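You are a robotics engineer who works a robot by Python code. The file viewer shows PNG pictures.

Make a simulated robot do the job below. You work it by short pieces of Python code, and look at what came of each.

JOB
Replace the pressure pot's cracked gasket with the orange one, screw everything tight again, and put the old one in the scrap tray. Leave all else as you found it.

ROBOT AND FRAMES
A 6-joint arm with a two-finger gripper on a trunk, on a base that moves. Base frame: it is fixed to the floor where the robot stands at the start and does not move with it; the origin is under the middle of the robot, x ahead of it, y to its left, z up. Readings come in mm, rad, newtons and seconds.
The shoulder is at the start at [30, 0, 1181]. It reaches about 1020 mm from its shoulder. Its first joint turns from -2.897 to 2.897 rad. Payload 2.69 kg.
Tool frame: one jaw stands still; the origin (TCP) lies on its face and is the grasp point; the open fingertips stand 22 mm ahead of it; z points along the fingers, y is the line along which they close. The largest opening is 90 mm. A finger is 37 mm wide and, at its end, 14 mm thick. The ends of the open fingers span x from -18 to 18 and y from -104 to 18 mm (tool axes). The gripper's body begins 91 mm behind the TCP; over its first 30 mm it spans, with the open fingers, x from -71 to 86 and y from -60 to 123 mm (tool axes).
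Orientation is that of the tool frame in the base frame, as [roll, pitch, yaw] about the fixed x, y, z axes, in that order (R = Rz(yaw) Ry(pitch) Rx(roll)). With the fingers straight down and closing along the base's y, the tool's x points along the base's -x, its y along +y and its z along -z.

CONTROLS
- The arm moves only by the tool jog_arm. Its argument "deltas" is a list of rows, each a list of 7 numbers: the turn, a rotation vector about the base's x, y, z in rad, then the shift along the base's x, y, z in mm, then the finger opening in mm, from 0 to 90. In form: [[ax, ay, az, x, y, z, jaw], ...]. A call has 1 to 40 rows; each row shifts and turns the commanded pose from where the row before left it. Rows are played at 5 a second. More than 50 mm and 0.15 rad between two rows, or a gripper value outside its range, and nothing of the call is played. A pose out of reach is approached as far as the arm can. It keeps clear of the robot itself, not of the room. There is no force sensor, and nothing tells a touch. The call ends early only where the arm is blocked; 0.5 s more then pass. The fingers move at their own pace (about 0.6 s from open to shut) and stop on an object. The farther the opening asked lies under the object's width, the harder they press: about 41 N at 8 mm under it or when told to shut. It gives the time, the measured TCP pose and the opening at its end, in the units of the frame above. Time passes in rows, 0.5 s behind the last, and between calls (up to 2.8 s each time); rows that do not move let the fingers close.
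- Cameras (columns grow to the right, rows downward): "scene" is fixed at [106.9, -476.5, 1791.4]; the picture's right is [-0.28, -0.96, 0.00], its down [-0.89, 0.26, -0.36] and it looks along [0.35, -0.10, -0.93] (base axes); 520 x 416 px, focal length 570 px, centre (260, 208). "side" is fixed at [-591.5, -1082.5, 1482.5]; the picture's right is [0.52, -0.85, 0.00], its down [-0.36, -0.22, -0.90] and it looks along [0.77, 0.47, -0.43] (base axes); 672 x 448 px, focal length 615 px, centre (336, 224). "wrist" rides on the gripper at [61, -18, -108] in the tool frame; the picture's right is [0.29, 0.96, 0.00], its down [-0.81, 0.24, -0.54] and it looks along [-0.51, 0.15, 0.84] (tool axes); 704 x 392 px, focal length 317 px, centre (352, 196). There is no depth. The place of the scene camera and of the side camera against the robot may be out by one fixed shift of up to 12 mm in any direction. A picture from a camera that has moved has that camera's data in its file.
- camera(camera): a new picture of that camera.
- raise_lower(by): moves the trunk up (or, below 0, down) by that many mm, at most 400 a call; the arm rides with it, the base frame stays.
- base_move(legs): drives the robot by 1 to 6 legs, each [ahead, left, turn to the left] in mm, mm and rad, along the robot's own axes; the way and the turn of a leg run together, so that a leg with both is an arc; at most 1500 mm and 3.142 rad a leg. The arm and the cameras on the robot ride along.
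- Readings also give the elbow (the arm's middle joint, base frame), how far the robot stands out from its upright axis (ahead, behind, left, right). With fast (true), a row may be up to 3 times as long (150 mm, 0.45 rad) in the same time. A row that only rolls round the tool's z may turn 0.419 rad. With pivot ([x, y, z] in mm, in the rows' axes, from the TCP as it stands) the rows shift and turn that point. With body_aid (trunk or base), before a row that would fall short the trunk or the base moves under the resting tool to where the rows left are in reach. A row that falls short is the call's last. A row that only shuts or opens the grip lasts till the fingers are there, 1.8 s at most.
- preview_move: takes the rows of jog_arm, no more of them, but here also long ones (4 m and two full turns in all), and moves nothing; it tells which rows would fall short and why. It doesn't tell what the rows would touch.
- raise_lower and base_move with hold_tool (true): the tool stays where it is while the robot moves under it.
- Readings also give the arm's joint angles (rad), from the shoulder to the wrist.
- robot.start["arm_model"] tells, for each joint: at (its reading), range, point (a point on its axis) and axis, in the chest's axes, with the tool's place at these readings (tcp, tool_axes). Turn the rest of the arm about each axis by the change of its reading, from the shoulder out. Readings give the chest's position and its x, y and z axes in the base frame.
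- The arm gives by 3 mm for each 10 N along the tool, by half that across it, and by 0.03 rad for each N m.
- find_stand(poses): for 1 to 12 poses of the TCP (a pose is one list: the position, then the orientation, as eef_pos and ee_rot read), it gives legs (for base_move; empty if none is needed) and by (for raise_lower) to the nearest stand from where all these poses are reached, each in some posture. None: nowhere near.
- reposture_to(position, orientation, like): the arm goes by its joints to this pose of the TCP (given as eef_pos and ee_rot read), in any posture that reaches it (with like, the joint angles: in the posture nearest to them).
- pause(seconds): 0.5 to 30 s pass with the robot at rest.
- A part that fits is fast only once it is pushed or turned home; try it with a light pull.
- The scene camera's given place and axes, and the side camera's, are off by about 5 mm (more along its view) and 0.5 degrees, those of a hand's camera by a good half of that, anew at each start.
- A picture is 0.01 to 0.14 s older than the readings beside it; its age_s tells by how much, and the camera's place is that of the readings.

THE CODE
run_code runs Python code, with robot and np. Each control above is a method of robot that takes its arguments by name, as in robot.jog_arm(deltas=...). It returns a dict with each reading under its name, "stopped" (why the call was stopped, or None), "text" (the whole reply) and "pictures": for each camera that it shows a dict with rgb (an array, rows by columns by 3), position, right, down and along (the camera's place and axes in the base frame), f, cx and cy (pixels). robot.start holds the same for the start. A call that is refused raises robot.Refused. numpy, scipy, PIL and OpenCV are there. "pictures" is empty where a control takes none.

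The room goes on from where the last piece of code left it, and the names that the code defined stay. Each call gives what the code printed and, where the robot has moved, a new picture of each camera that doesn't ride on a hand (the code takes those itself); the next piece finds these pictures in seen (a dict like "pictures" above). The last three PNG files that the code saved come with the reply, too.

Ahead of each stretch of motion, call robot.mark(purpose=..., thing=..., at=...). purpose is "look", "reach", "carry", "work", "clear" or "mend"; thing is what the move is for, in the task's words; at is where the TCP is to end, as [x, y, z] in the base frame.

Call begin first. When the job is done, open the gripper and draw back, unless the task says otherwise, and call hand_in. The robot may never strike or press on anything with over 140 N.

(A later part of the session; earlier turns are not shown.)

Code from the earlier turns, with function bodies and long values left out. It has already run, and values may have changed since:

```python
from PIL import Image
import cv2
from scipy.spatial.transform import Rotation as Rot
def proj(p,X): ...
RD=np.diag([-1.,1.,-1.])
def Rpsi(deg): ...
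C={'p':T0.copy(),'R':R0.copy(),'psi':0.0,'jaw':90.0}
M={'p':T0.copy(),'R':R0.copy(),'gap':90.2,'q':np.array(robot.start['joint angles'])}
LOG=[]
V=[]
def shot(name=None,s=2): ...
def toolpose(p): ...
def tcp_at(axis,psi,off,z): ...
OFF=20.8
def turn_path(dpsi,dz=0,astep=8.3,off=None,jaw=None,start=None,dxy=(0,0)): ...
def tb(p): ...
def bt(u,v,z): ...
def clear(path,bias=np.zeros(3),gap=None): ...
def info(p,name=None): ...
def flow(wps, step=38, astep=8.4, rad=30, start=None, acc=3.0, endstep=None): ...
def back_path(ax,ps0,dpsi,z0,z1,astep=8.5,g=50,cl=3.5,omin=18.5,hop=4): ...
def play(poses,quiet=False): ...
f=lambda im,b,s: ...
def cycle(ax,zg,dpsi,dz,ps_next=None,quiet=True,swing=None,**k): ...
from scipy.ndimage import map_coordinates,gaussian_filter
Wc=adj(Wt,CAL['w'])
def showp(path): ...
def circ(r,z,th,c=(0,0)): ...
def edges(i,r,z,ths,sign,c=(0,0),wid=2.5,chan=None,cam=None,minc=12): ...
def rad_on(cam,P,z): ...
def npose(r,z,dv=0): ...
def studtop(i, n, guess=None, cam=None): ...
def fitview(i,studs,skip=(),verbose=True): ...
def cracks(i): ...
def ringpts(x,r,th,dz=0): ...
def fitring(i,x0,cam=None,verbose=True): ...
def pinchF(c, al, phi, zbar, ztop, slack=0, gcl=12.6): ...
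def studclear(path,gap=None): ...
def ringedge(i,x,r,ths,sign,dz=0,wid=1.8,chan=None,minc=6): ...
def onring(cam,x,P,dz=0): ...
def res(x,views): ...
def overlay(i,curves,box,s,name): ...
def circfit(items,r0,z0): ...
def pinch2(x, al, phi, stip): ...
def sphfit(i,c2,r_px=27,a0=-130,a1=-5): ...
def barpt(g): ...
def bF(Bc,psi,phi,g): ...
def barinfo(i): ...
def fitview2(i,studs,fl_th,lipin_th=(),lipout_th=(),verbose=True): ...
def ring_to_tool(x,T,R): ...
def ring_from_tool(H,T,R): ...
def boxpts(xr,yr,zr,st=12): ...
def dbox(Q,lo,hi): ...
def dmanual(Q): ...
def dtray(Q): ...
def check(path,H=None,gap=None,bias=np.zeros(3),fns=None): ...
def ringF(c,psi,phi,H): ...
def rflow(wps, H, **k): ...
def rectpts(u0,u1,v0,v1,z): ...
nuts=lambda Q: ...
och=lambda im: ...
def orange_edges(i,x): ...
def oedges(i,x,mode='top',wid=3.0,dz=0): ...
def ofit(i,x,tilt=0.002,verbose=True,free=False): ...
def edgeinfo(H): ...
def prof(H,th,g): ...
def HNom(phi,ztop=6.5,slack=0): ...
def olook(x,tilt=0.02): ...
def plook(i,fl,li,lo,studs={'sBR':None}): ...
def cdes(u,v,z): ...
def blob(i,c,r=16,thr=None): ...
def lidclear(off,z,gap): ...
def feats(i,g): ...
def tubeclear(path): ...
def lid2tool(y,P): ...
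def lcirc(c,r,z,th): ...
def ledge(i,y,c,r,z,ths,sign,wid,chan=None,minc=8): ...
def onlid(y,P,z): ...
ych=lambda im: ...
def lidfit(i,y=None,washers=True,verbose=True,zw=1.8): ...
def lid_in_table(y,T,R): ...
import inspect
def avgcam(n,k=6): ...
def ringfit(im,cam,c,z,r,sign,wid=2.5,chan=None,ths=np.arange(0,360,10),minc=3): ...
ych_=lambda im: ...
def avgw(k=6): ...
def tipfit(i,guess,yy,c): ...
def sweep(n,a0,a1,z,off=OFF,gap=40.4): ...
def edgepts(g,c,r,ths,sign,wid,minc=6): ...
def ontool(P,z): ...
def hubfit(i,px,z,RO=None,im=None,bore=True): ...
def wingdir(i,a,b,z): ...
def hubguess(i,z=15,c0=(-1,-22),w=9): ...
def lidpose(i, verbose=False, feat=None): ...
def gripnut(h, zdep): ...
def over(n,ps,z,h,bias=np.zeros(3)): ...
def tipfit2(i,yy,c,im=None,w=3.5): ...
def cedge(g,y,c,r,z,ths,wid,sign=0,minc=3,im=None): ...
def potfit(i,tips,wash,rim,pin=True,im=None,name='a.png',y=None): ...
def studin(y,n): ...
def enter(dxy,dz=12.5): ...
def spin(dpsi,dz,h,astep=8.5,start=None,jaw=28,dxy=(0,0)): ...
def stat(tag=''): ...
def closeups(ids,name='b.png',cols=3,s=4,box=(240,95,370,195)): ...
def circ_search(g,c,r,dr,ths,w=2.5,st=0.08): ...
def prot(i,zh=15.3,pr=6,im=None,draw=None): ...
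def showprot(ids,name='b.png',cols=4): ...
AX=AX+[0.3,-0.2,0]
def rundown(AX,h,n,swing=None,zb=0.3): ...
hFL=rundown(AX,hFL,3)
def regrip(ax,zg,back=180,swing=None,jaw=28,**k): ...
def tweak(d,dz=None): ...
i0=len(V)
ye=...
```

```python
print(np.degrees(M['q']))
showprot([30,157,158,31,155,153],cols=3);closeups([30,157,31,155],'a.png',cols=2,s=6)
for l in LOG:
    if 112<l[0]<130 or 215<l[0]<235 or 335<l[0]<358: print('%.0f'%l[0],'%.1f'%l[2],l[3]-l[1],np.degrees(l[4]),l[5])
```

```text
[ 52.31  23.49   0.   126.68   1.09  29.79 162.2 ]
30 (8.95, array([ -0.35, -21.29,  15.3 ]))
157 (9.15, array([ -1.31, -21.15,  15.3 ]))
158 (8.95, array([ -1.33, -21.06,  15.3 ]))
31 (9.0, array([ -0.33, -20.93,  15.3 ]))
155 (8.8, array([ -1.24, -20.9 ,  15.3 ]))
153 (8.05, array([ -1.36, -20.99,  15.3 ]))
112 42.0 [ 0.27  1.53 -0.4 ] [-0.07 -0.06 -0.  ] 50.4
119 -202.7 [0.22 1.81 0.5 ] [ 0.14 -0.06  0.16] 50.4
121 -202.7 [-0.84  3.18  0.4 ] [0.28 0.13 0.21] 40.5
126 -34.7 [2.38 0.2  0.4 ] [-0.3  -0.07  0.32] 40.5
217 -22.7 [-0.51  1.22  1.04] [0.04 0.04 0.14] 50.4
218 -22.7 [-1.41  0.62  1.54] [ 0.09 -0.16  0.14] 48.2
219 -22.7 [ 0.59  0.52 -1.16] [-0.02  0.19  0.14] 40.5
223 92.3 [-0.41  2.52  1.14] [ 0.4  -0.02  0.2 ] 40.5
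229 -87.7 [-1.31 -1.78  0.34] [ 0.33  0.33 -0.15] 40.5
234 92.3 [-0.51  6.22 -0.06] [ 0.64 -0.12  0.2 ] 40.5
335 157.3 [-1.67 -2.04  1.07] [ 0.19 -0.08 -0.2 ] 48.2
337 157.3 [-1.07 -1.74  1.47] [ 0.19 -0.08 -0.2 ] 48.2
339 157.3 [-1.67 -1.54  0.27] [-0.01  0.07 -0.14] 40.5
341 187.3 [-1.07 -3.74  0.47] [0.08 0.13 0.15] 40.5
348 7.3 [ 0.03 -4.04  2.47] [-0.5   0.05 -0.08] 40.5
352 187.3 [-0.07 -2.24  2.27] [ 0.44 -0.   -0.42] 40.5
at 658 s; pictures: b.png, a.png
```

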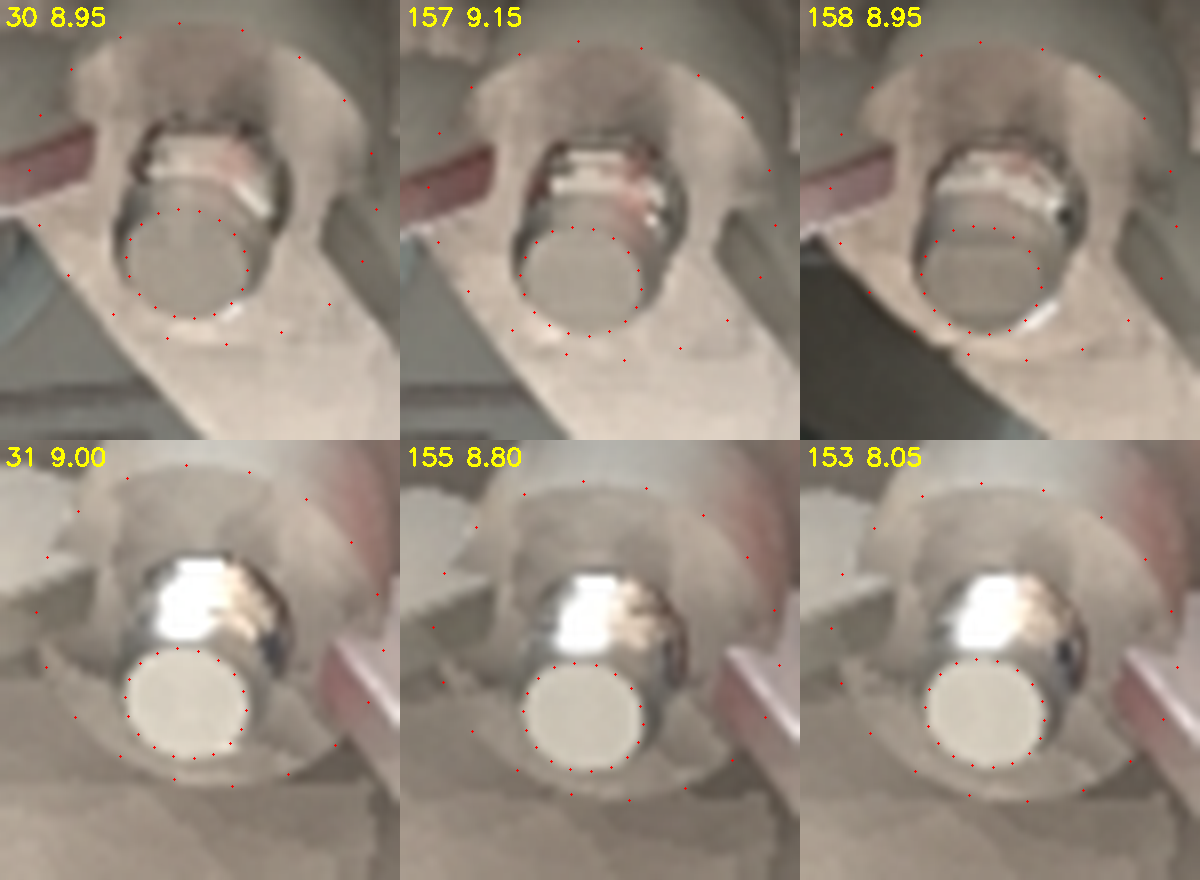

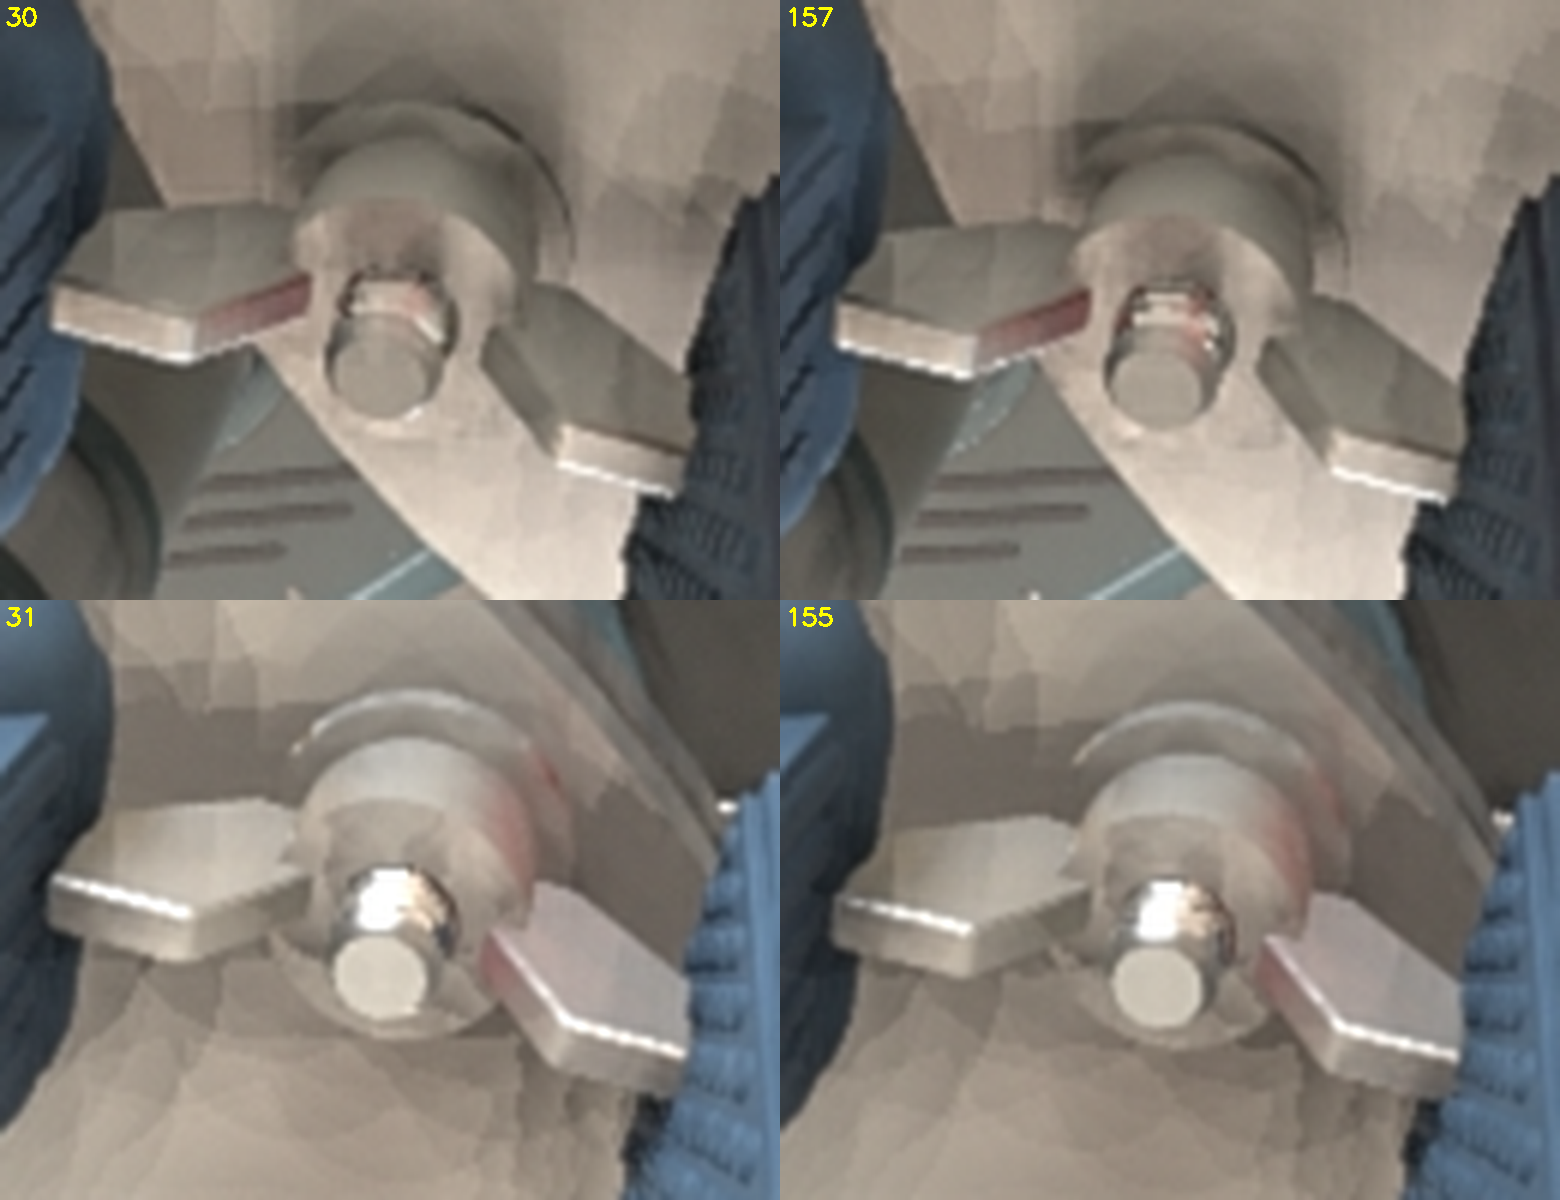

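```python
e,ye=tweak(-8);print(np.degrees(M['q']));closeups([158,len(V)-1],'a.png',cols=2,s=6)
```

```text
turn -8 t659 psi -222.7 cmd z 991.7 err [0.18 1.43 0.41] z 992.1 yaw 0.16 0.34 gap 40.3 view 159
[ 52.43  23.32   0.   127.2    1.2   29.51 169.88]
at 659 s; pictures: scene, side, a.png
```

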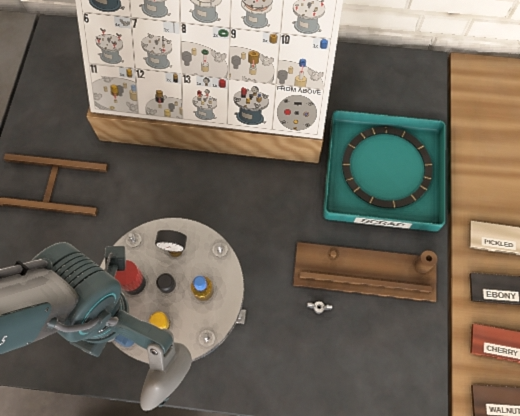

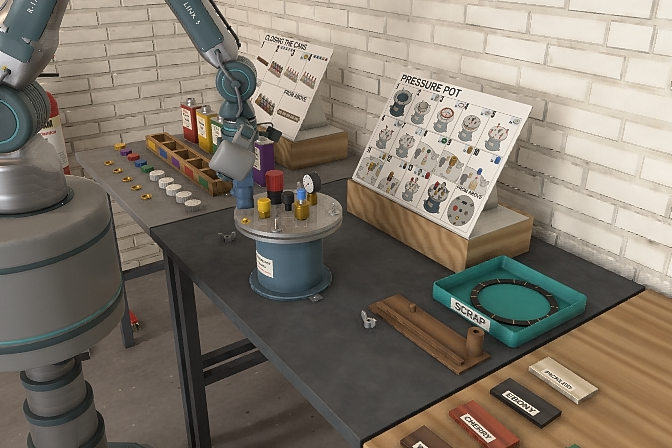

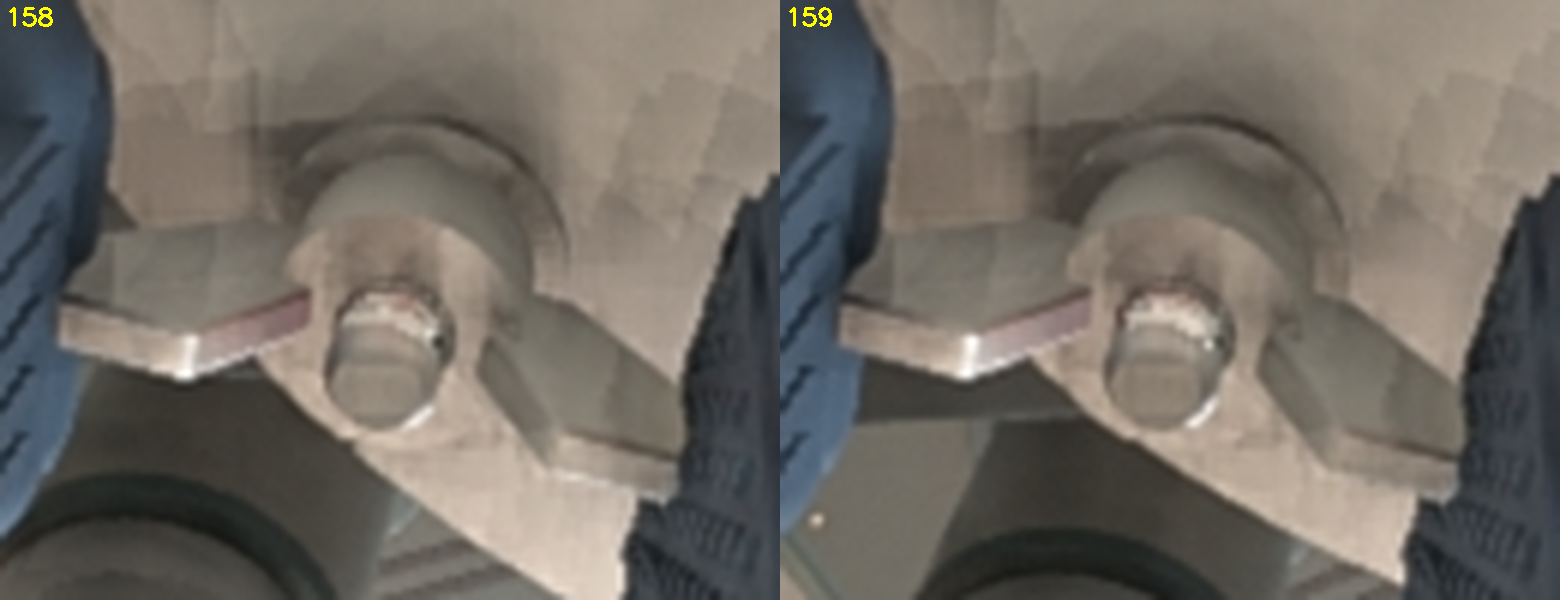

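```python
i0=len(V)
regrip(AX,991.6)
for k in range(4):
    e,ye=tweak(-15)
    if abs(ye)>0.7 or M['gap']<39.9: break
closeups(range(i0,len(V)),'a.png',cols=3,s=4);print([prot(i)[0] for i in range(i0,len(V))])
```

```text
regrip t665 psi -42.7 cmd z 991.6 err [-0.65  3.69  1.6 ] z 993.2 yaw -0.12 0.17 gap 40.3 view 160
   prot (9.4, array([ -2.51, -20.86,  15.3 ]))
turn -15 t666 psi -57.7 cmd z 991.5 err [0.42 3.16 1.05] z 992.6 yaw -0.06 0.07 gap 40.3 view 161
turn -15 t668 psi -72.7 cmd z 991.4 err [-0.59  2.33  0.82] z 992.3 yaw 0.28 0.33 gap 40.3 view 162
turn -15 t669 psi -87.7 cmd z 991.3 err [0.54 1.75 0.12] z 991.5 yaw 0.28 0.36 gap 39.8 view 163
[9.4, 9.1, 9.0, 9.25]
at 669 s; pictures: scene, side, a.png
```

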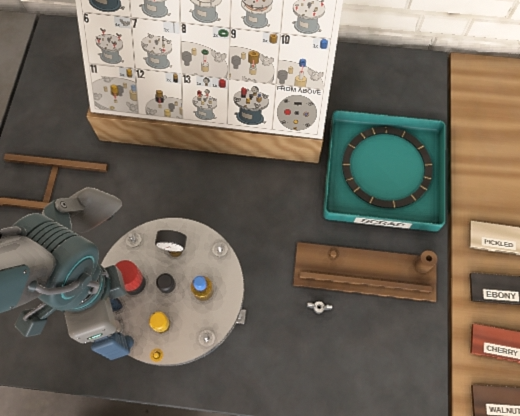

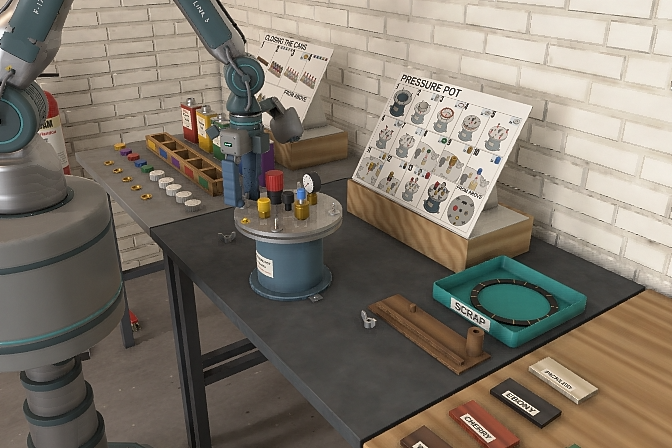

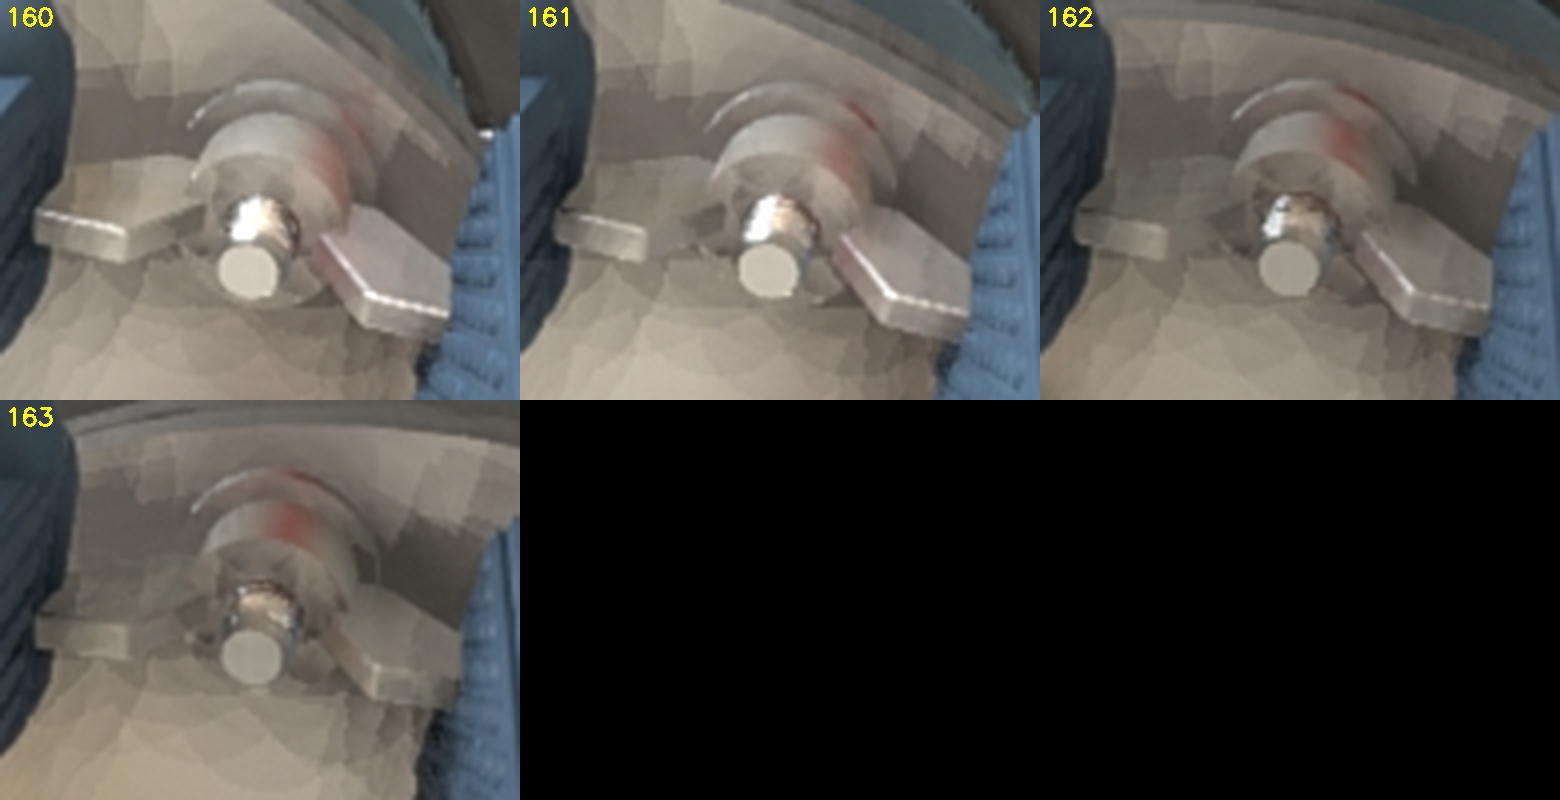

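```python
def wingang(i,draw=None,zh=15.3,im=None,rng=(-25,8)):
    im=V[i]['rgb'] if im is None else im;g=gaussian_filter(im.astype(float).mean(2),0.5);c=prot(i,im=im)[1];best=None
    def edges(a,hz,dx):
        ey=np.array([np.sin(a),np.cos(a),0]);ex=np.array([np.cos(a),-np.sin(a),0]);out=[]
        for sg in(-1,1):
            for sx in(-1,1):
                out.append([c+[dx,0,-hz]+sg*r*ey+sx*1.6*ex for r in np.linspace(13,20,10)])
        return np.array(out),ex
    for a in np.radians(np.arange(-22,22,0.5)):
        for hz in np.arange(7,9.6,0.4):
            P,ex=edges(a,hz,0);v=[map_coordinates(g,(proj(Wc,(P+s*0.35*ex).reshape(-1,3))-.5)[:,::-1].T,order=1).reshape(4,-1) for s in(-1,1)]
            sc=np.sqrt(np.abs((v[0]-v[1]).mean(1))).sum()
            if best is None or sc>best[0]: best=(sc,a,hz,P)
    T,R=toolpose(V[i]);ps=np.degrees(Rot.from_matrix(R@RD.T).as_rotvec()[2])
    if draw is not None:
        b=(240,115,370,190);o=np.ascontiguousarray(f(im.astype(np.uint8),b,4))
        for q in (proj(Wc,best[3].reshape(-1,3))-b[:2])*4: cv2.circle(o,(int(q[0]),int(q[1])),1,(255,0,0),-1)
        cv2.putText(o,'%d %.1f'%(i,np.degrees(best[1])),(5,25),0,0.8,(255,255,0),2);draw.append(o)
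    return round(np.degrees(best[1]),1),round(best[2],1),round(ps+np.degrees(best[1]),1)
def showwing(ids,name='b.png',cols=3):
    t=[]
    for i in ids: print(i,'lag, wing height, nut angle',wingang(i,draw=t))
    while len(t)%cols: t.append(t[0]*0)
    Image.fromarray(np.vstack([np.hstack(t[k:k+cols]) for k in range(0,len(t),cols)])).save(name)
showwing([30,31,63,64,159,160,161,162,163])
```

```text
30 lag, wing height, nut angle (np.float64(5.0), np.float64(8.6), np.float64(162.6))
31 lag, wing height, nut angle (np.float64(5.0), np.float64(8.6), np.float64(-29.4))
63 lag, wing height, nut angle (np.float64(-6.0), np.float64(8.2), np.float64(151.4))
64 lag, wing height, nut angle (np.float64(-4.5), np.float64(9.4), np.float64(-177.0))
159 lag, wing height, nut angle (np.float64(6.0), np.float64(8.2), np.float64(143.6))
160 lag, wing height, nut angle (np.float64(6.0), np.float64(8.6), np.float64(-36.5))
161 lag, wing height, nut angle (np.float64(6.5), np.float64(8.2), np.float64(-51.2))
162 lag, wing height, nut angle (np.float64(6.5), np.float64(7.8), np.float64(-65.9))
163 lag, wing height, nut angle (np.float64(12.5), np.float64(7.8), np.float64(-74.9))
at 669 s; pictures: b.png
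```

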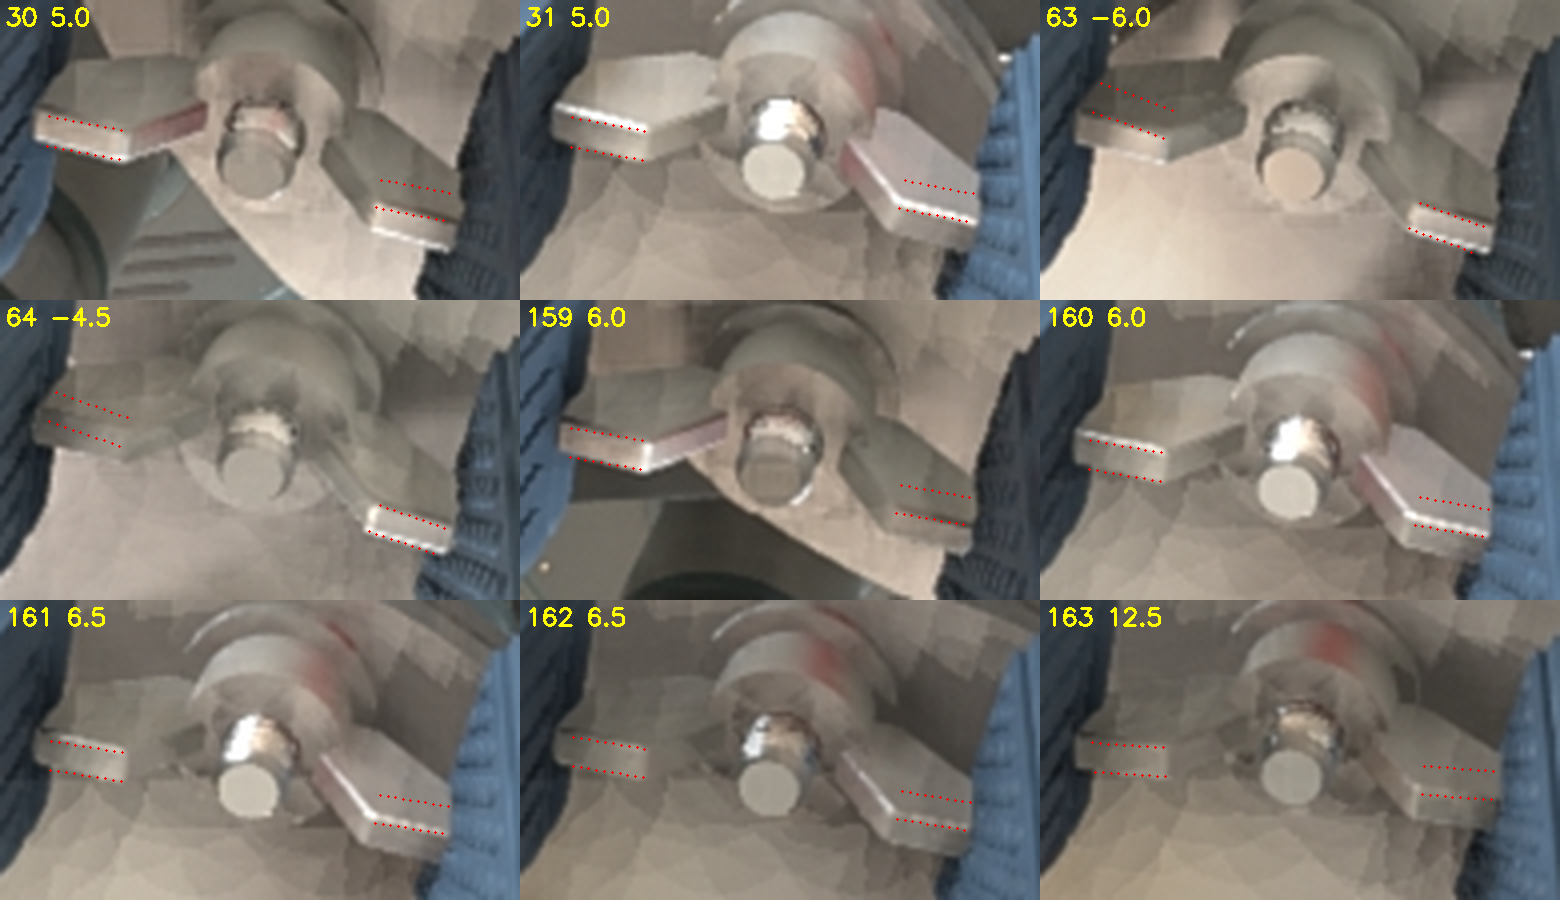

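```python
src=inspect.getsource(wingang).replace('np.arange(7,9.6,0.4)','np.arange(10.4,13.7,0.4)');exec(src)
showwing([30,31,63,64,159,160,161,162,163])
```

```text
30 lag, wing height, nut angle (np.float64(-0.5), np.float64(11.6), np.float64(157.1))
31 lag, wing height, nut angle (np.float64(-0.5), np.float64(11.6), np.float64(-34.9))
63 lag, wing height, nut angle (np.float64(0.0), np.float64(11.6), np.float64(157.4))
64 lag, wing height, nut angle (np.float64(-1.0), np.float64(11.2), np.float64(-173.5))
159 lag, wing height, nut angle (np.float64(0.5), np.float64(11.2), np.float64(138.1))
160 lag, wing height, nut angle (np.float64(0.5), np.float64(11.6), np.float64(-42.0))
161 lag, wing height, nut angle (np.float64(1.0), np.float64(11.2), np.float64(-56.7))
162 lag, wing height, nut angle (np.float64(1.0), np.float64(10.8), np.float64(-71.4))
163 lag, wing height, nut angle (np.float64(7.0), np.float64(11.2), np.float64(-80.4))
at 669 s; pictures: b.png
```

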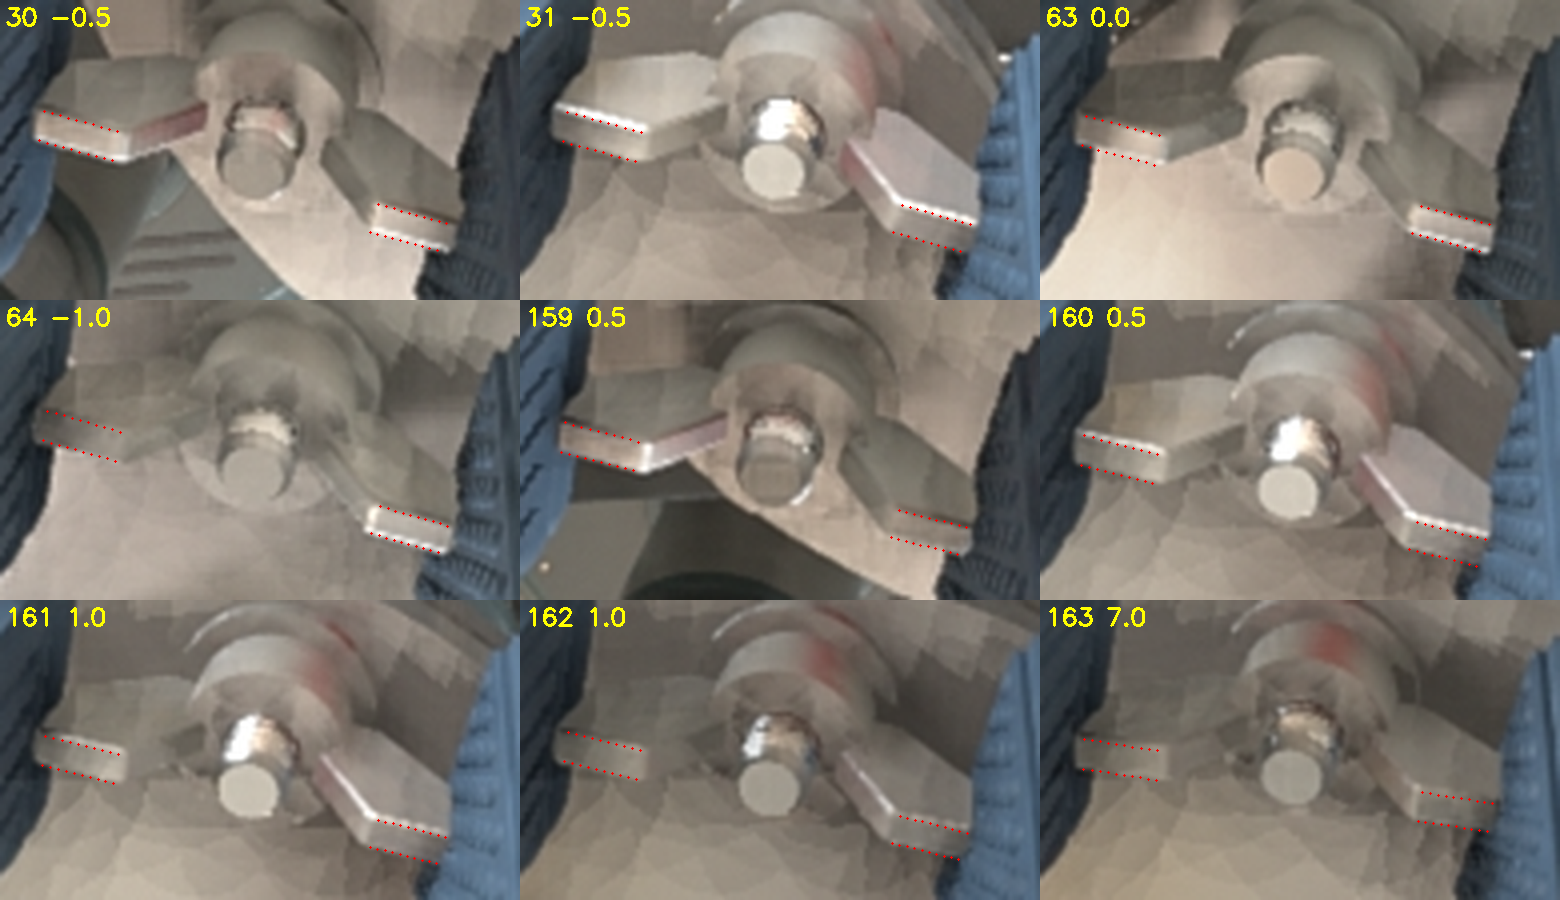

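```python
e,ye=tweak(-6,dz=0);showwing([163,len(V)-1])
```

```text
turn -6 t670 psi -93.7 cmd z 991.3 err [-0.44  1.82  0.27] z 991.6 yaw -0.12 0.08 gap 39.6 view 164
163 lag, wing height, nut angle (np.float64(7.0), np.float64(11.2), np.float64(-80.4))
164 lag, wing height, nut angle (np.float64(13.5), np.float64(12.8), np.float64(-80.1))
at 670 s; pictures: scene, side, b.png
```

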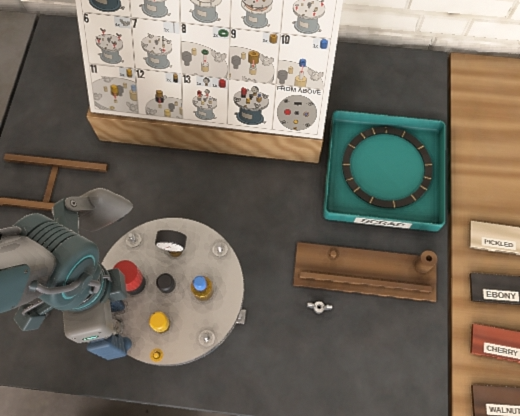

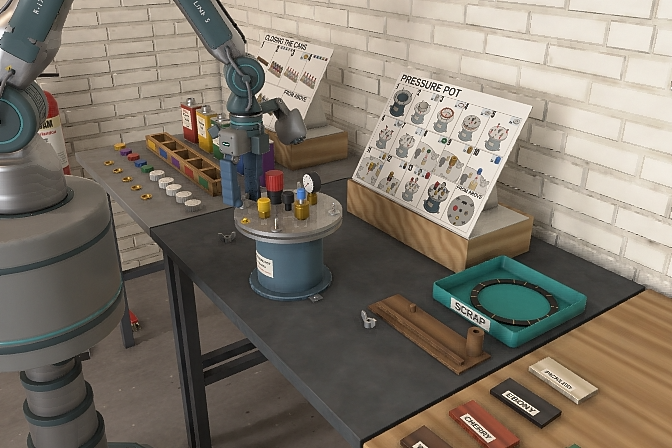

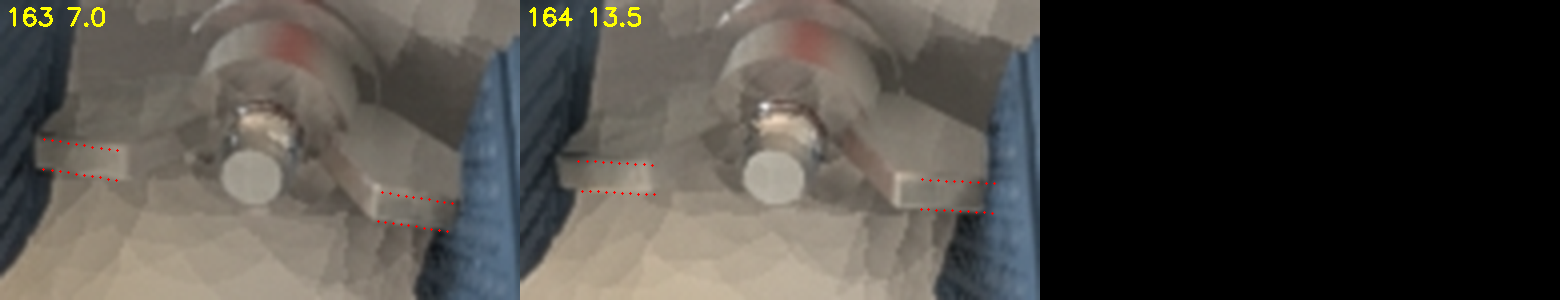

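```python
def release():
    p0=C['p'].copy();ps=C['psi'];ey=Rpsi(ps)[:,1]
    return [(p0+ey*0.8,ps,44),(p0+ey*2.2,ps,47),(p0+ey*2.2+[0,0,6],ps,47)]
axn=np.array([492.96,-199.07,0]);ps=42.0;BT=np.array([0.3,3.0,-0.5])
tg=tcp_at(axn,ps,OFF+4,828)-BT
rel=release();a=rel[-1];ta=tb(a[0])
wps=[(a[0]+[0,0,36],a[1],47),(bt(-50,175,1025),a[1]+32,49),(tg+[0,0,75],ps,50),(tg,ps,50)]
path=rel+flow(wps,step=40,astep=8.3,rad=[14,70,45],start=a,acc=2)
print(len(path),clear(path,bias=np.array([0,1.8,0])),check(path));print([(*tb(q[0]).round(),round(q[1])) for q in path])
for n,a0,a1 in(('FR',335,360),('FR',100,155),('BR',25,45),('BR',-205,-155),('BL',-80,-60)):
    print(n,[(a_,min(clear(sweep(n,a_,a_,991.3)).items(),key=lambda x:x[1])) for a_ in range(a0,a1+1,5)])
```

```text
23 {'gland': 99, 'blue': 99, 'red': 6.3, 'yel': 36.8, 'gauge': 79.9, 'knob': 55.5} {'fing-man': 187.6, 'fing-tray': 393.8, 'fing-pot': -17.7, 'fing-floor': 5.5, 'hand-man': 183.9, 'hand-tray': 382.8, 'hand-pot': 38.9, 'hand-floor': 89.5}
[(np.float64(-45.0), np.float64(72.0), np.float64(991.0), -94), (np.float64(-43.0), np.float64(72.0), np.float64(991.0), -94), (np.float64(-43.0), np.float64(72.0), np.float64(997.0), -94), (np.float64(-43.0), np.float64(72.0), np.float64(1017.0), -94), (np.float64(-45.0), np.float64(92.0), np.float64(1032.0), -88), (np.float64(-46.0), np.float64(118.0), np.float64(1030.0), -80), (np.float64(-47.0), np.float64(140.0), np.float64(1026.0), -72), (np.float64(-44.0), np.float64(156.0), np.float64(1021.0), -64), (np.float64(-39.0), np.float64(169.0), np.float64(1014.0), -56), (np.float64(-34.0), np.float64(179.0), np.float64(1006.0), -48), (np.float64(-28.0), np.float64(188.0), np.float64(998.0), -40), (np.float64(-21.0), np.float64(195.0), np.float64(990.0), -32), (np.float64(-14.0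), np.float64(202.0), np.float64(980.0), -24), (np.float64(-7.0), np.float64(207.0), np.float64(971.0), -16), (np.float64(1.0), np.float64(213.0), np.float64(962.0), -8), (np.float64(8.0), np.float64(219.0), np.float64(953.0), 0), (np.float64(16.0), np.float64(224.0), np.float64(943.0), 8), (np.float64(24.0), np.float64(230.0), np.float64(934.0), 16), (np.float64(31.0), np.float64(236.0), np.float64(923.0), 24), (np.float64(39.0), np.float64(241.0), np.float64(909.0), 32), (np.float64(46.0), np.float64(247.0), np.float64(886.0), 40), (np.float64(48.0), np.float64(248.0), np.float64(848.0), 42), (np.float64(48.0), np.float64(248.0), np.float64(828.0), 42)]
FR [(335, ('gland', 11.5)), (340, ('gland', 9.2)), (345, ('gland', 7.5)), (350, ('gland', 5.8)), (355, ('gland', 5.3)), (360, ('gland', 5.8))]
FR [(100, ('yel', 8.1)), (105, ('yel', 9.2)), (110, ('yel', 11.0)), (115, ('yel', 12.9)), (120, ('yel', 15.6)), (125, ('yel', 18.7)), (130, ('yel', 20.4)), (135, ('yel', 22.1)), (140, ('gland', 22.0)), (145, ('gland', 19.5)), (150, ('gland', 17.3)), (155, ('gland', 15.6))]
BR [(25, ('gland', 15.5)), (30, ('gland', 17.2)), (35, ('gauge', 18.8)), (40, ('gauge', 16.4)), (45, ('gauge', 13.6))]
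BR [(-205, ('gland', 5.6)), (-200, ('gland', 6.6)), (-195, ('gland', 7.2)), (-190, ('gland', 7.2)), (-185, ('gland', 6.6)), (-180, ('gland', 5.6)), (-175, ('gland', 5.1)), (-170, ('gland', 5.7)), (-165, ('gland', 7.4)), (-160, ('gland', 9.1)), (-155, ('gland', 11.5))]
BL [(-80, ('gauge', -2.0)), (-75, ('gauge', -2.4)), (-70, ('gauge', -0.6)), (-65, ('gauge', 0.6)), (-60, ('gauge', 4.5))]
at 670 s; pictures: none, as the robot has not moved
```

```python
robot.mark(purpose='clear',thing='front-left wing nut',at=[float(x) for x in path[4][0]])
r=play(path[:3],True);shot();print(wingang(len(V)-1))
robot.mark(purpose='reach',thing='back-right wing nut',at=[float(tg[0]),float(tg[1]),825.0])
r=play(path[3:]);p=shot('w.png');info(p)
i=len(V)-1;o=hubfit(i,hubguess(i,17,(-1,-24)),17,RO=9.15);print(o)
```

```text
(np.float64(14.0), np.float64(11.6), np.float64(-79.7))
t677.4 pos [ 478.1 -182.2  827.2] psi 42.0 err [ 2.08  1.43 -1.33] rot err(deg) [-0.28 -0.25 -0.17] gap 49.3 q1 0.40 q7 -1.11 
   settled [ 476.64 -182.41  825.69] err [ 0.62  1.22 -2.84] yaw err -0.01 
[array([ -6.71, -29.99,  30.73]), 9.15, np.float64(0.48636052217169556), array([ -7.27, -29.78,   4.  ])]
at 678 s; pictures: scene, side, w.png
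```

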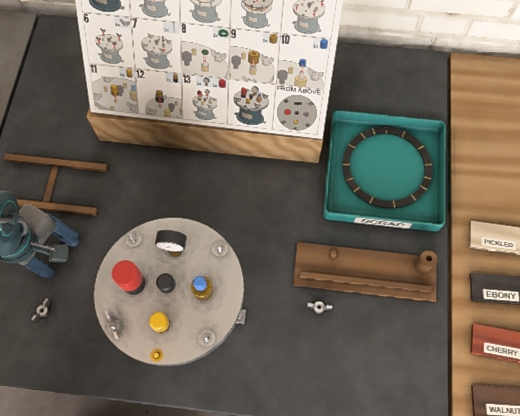

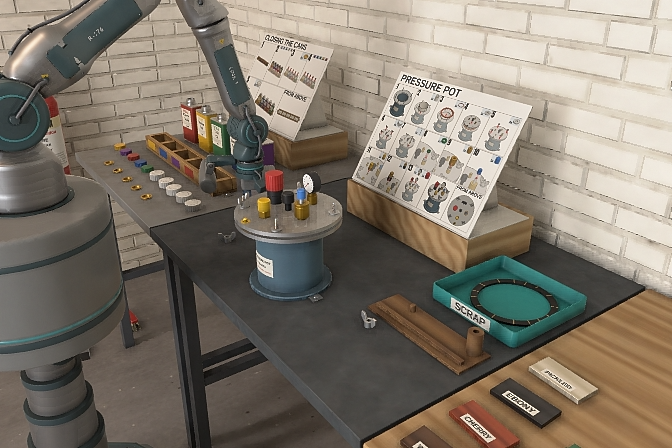

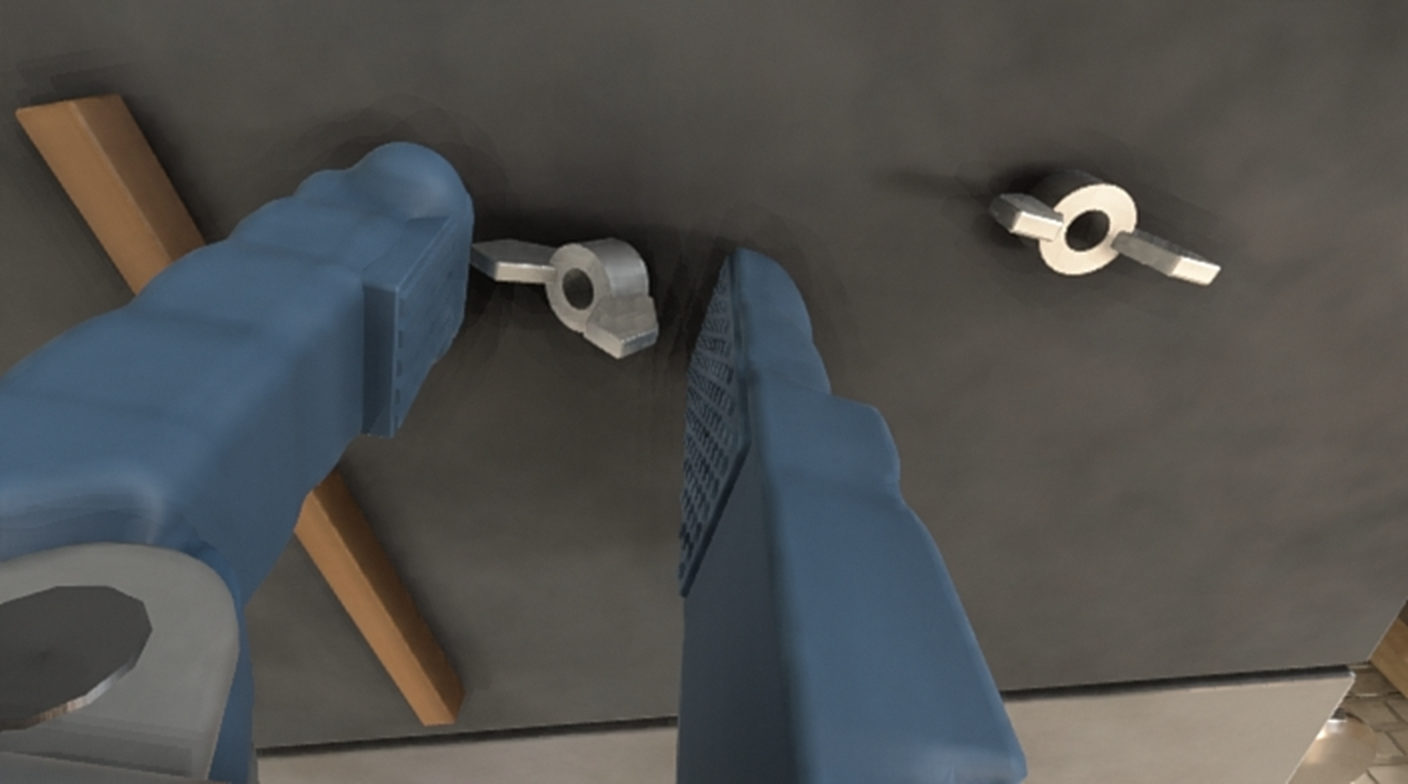

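```python
Wa=avgw();IT=len(V)-1
Image.fromarray(f(np.clip((Wa/200)**0.8*255,0,255).astype(np.uint8),(215,100,345,195),11)).save('a.png')
print(V[138]['gap'],hubfit(138,(305.5,150),15,RO=9.15))
Image.fromarray(f(np.clip((V[138]['rgb']/200)**0.8*255,0,255).astype(np.uint8),(235,105,365,200),11)).save('b.png')
Sa=avgcam('scene');Image.fromarray(f(Sa.astype(np.uint8),(0,190,110,330),8)).save('c.png')
```

```text
40.3 [array([ -1.64, -20.96,  15.32]), 9.15, np.float64(0.028451965611855812), array([ -1.65, -20.97,   4.26])]
at 678 s; pictures: a.png, b.png, c.png
```

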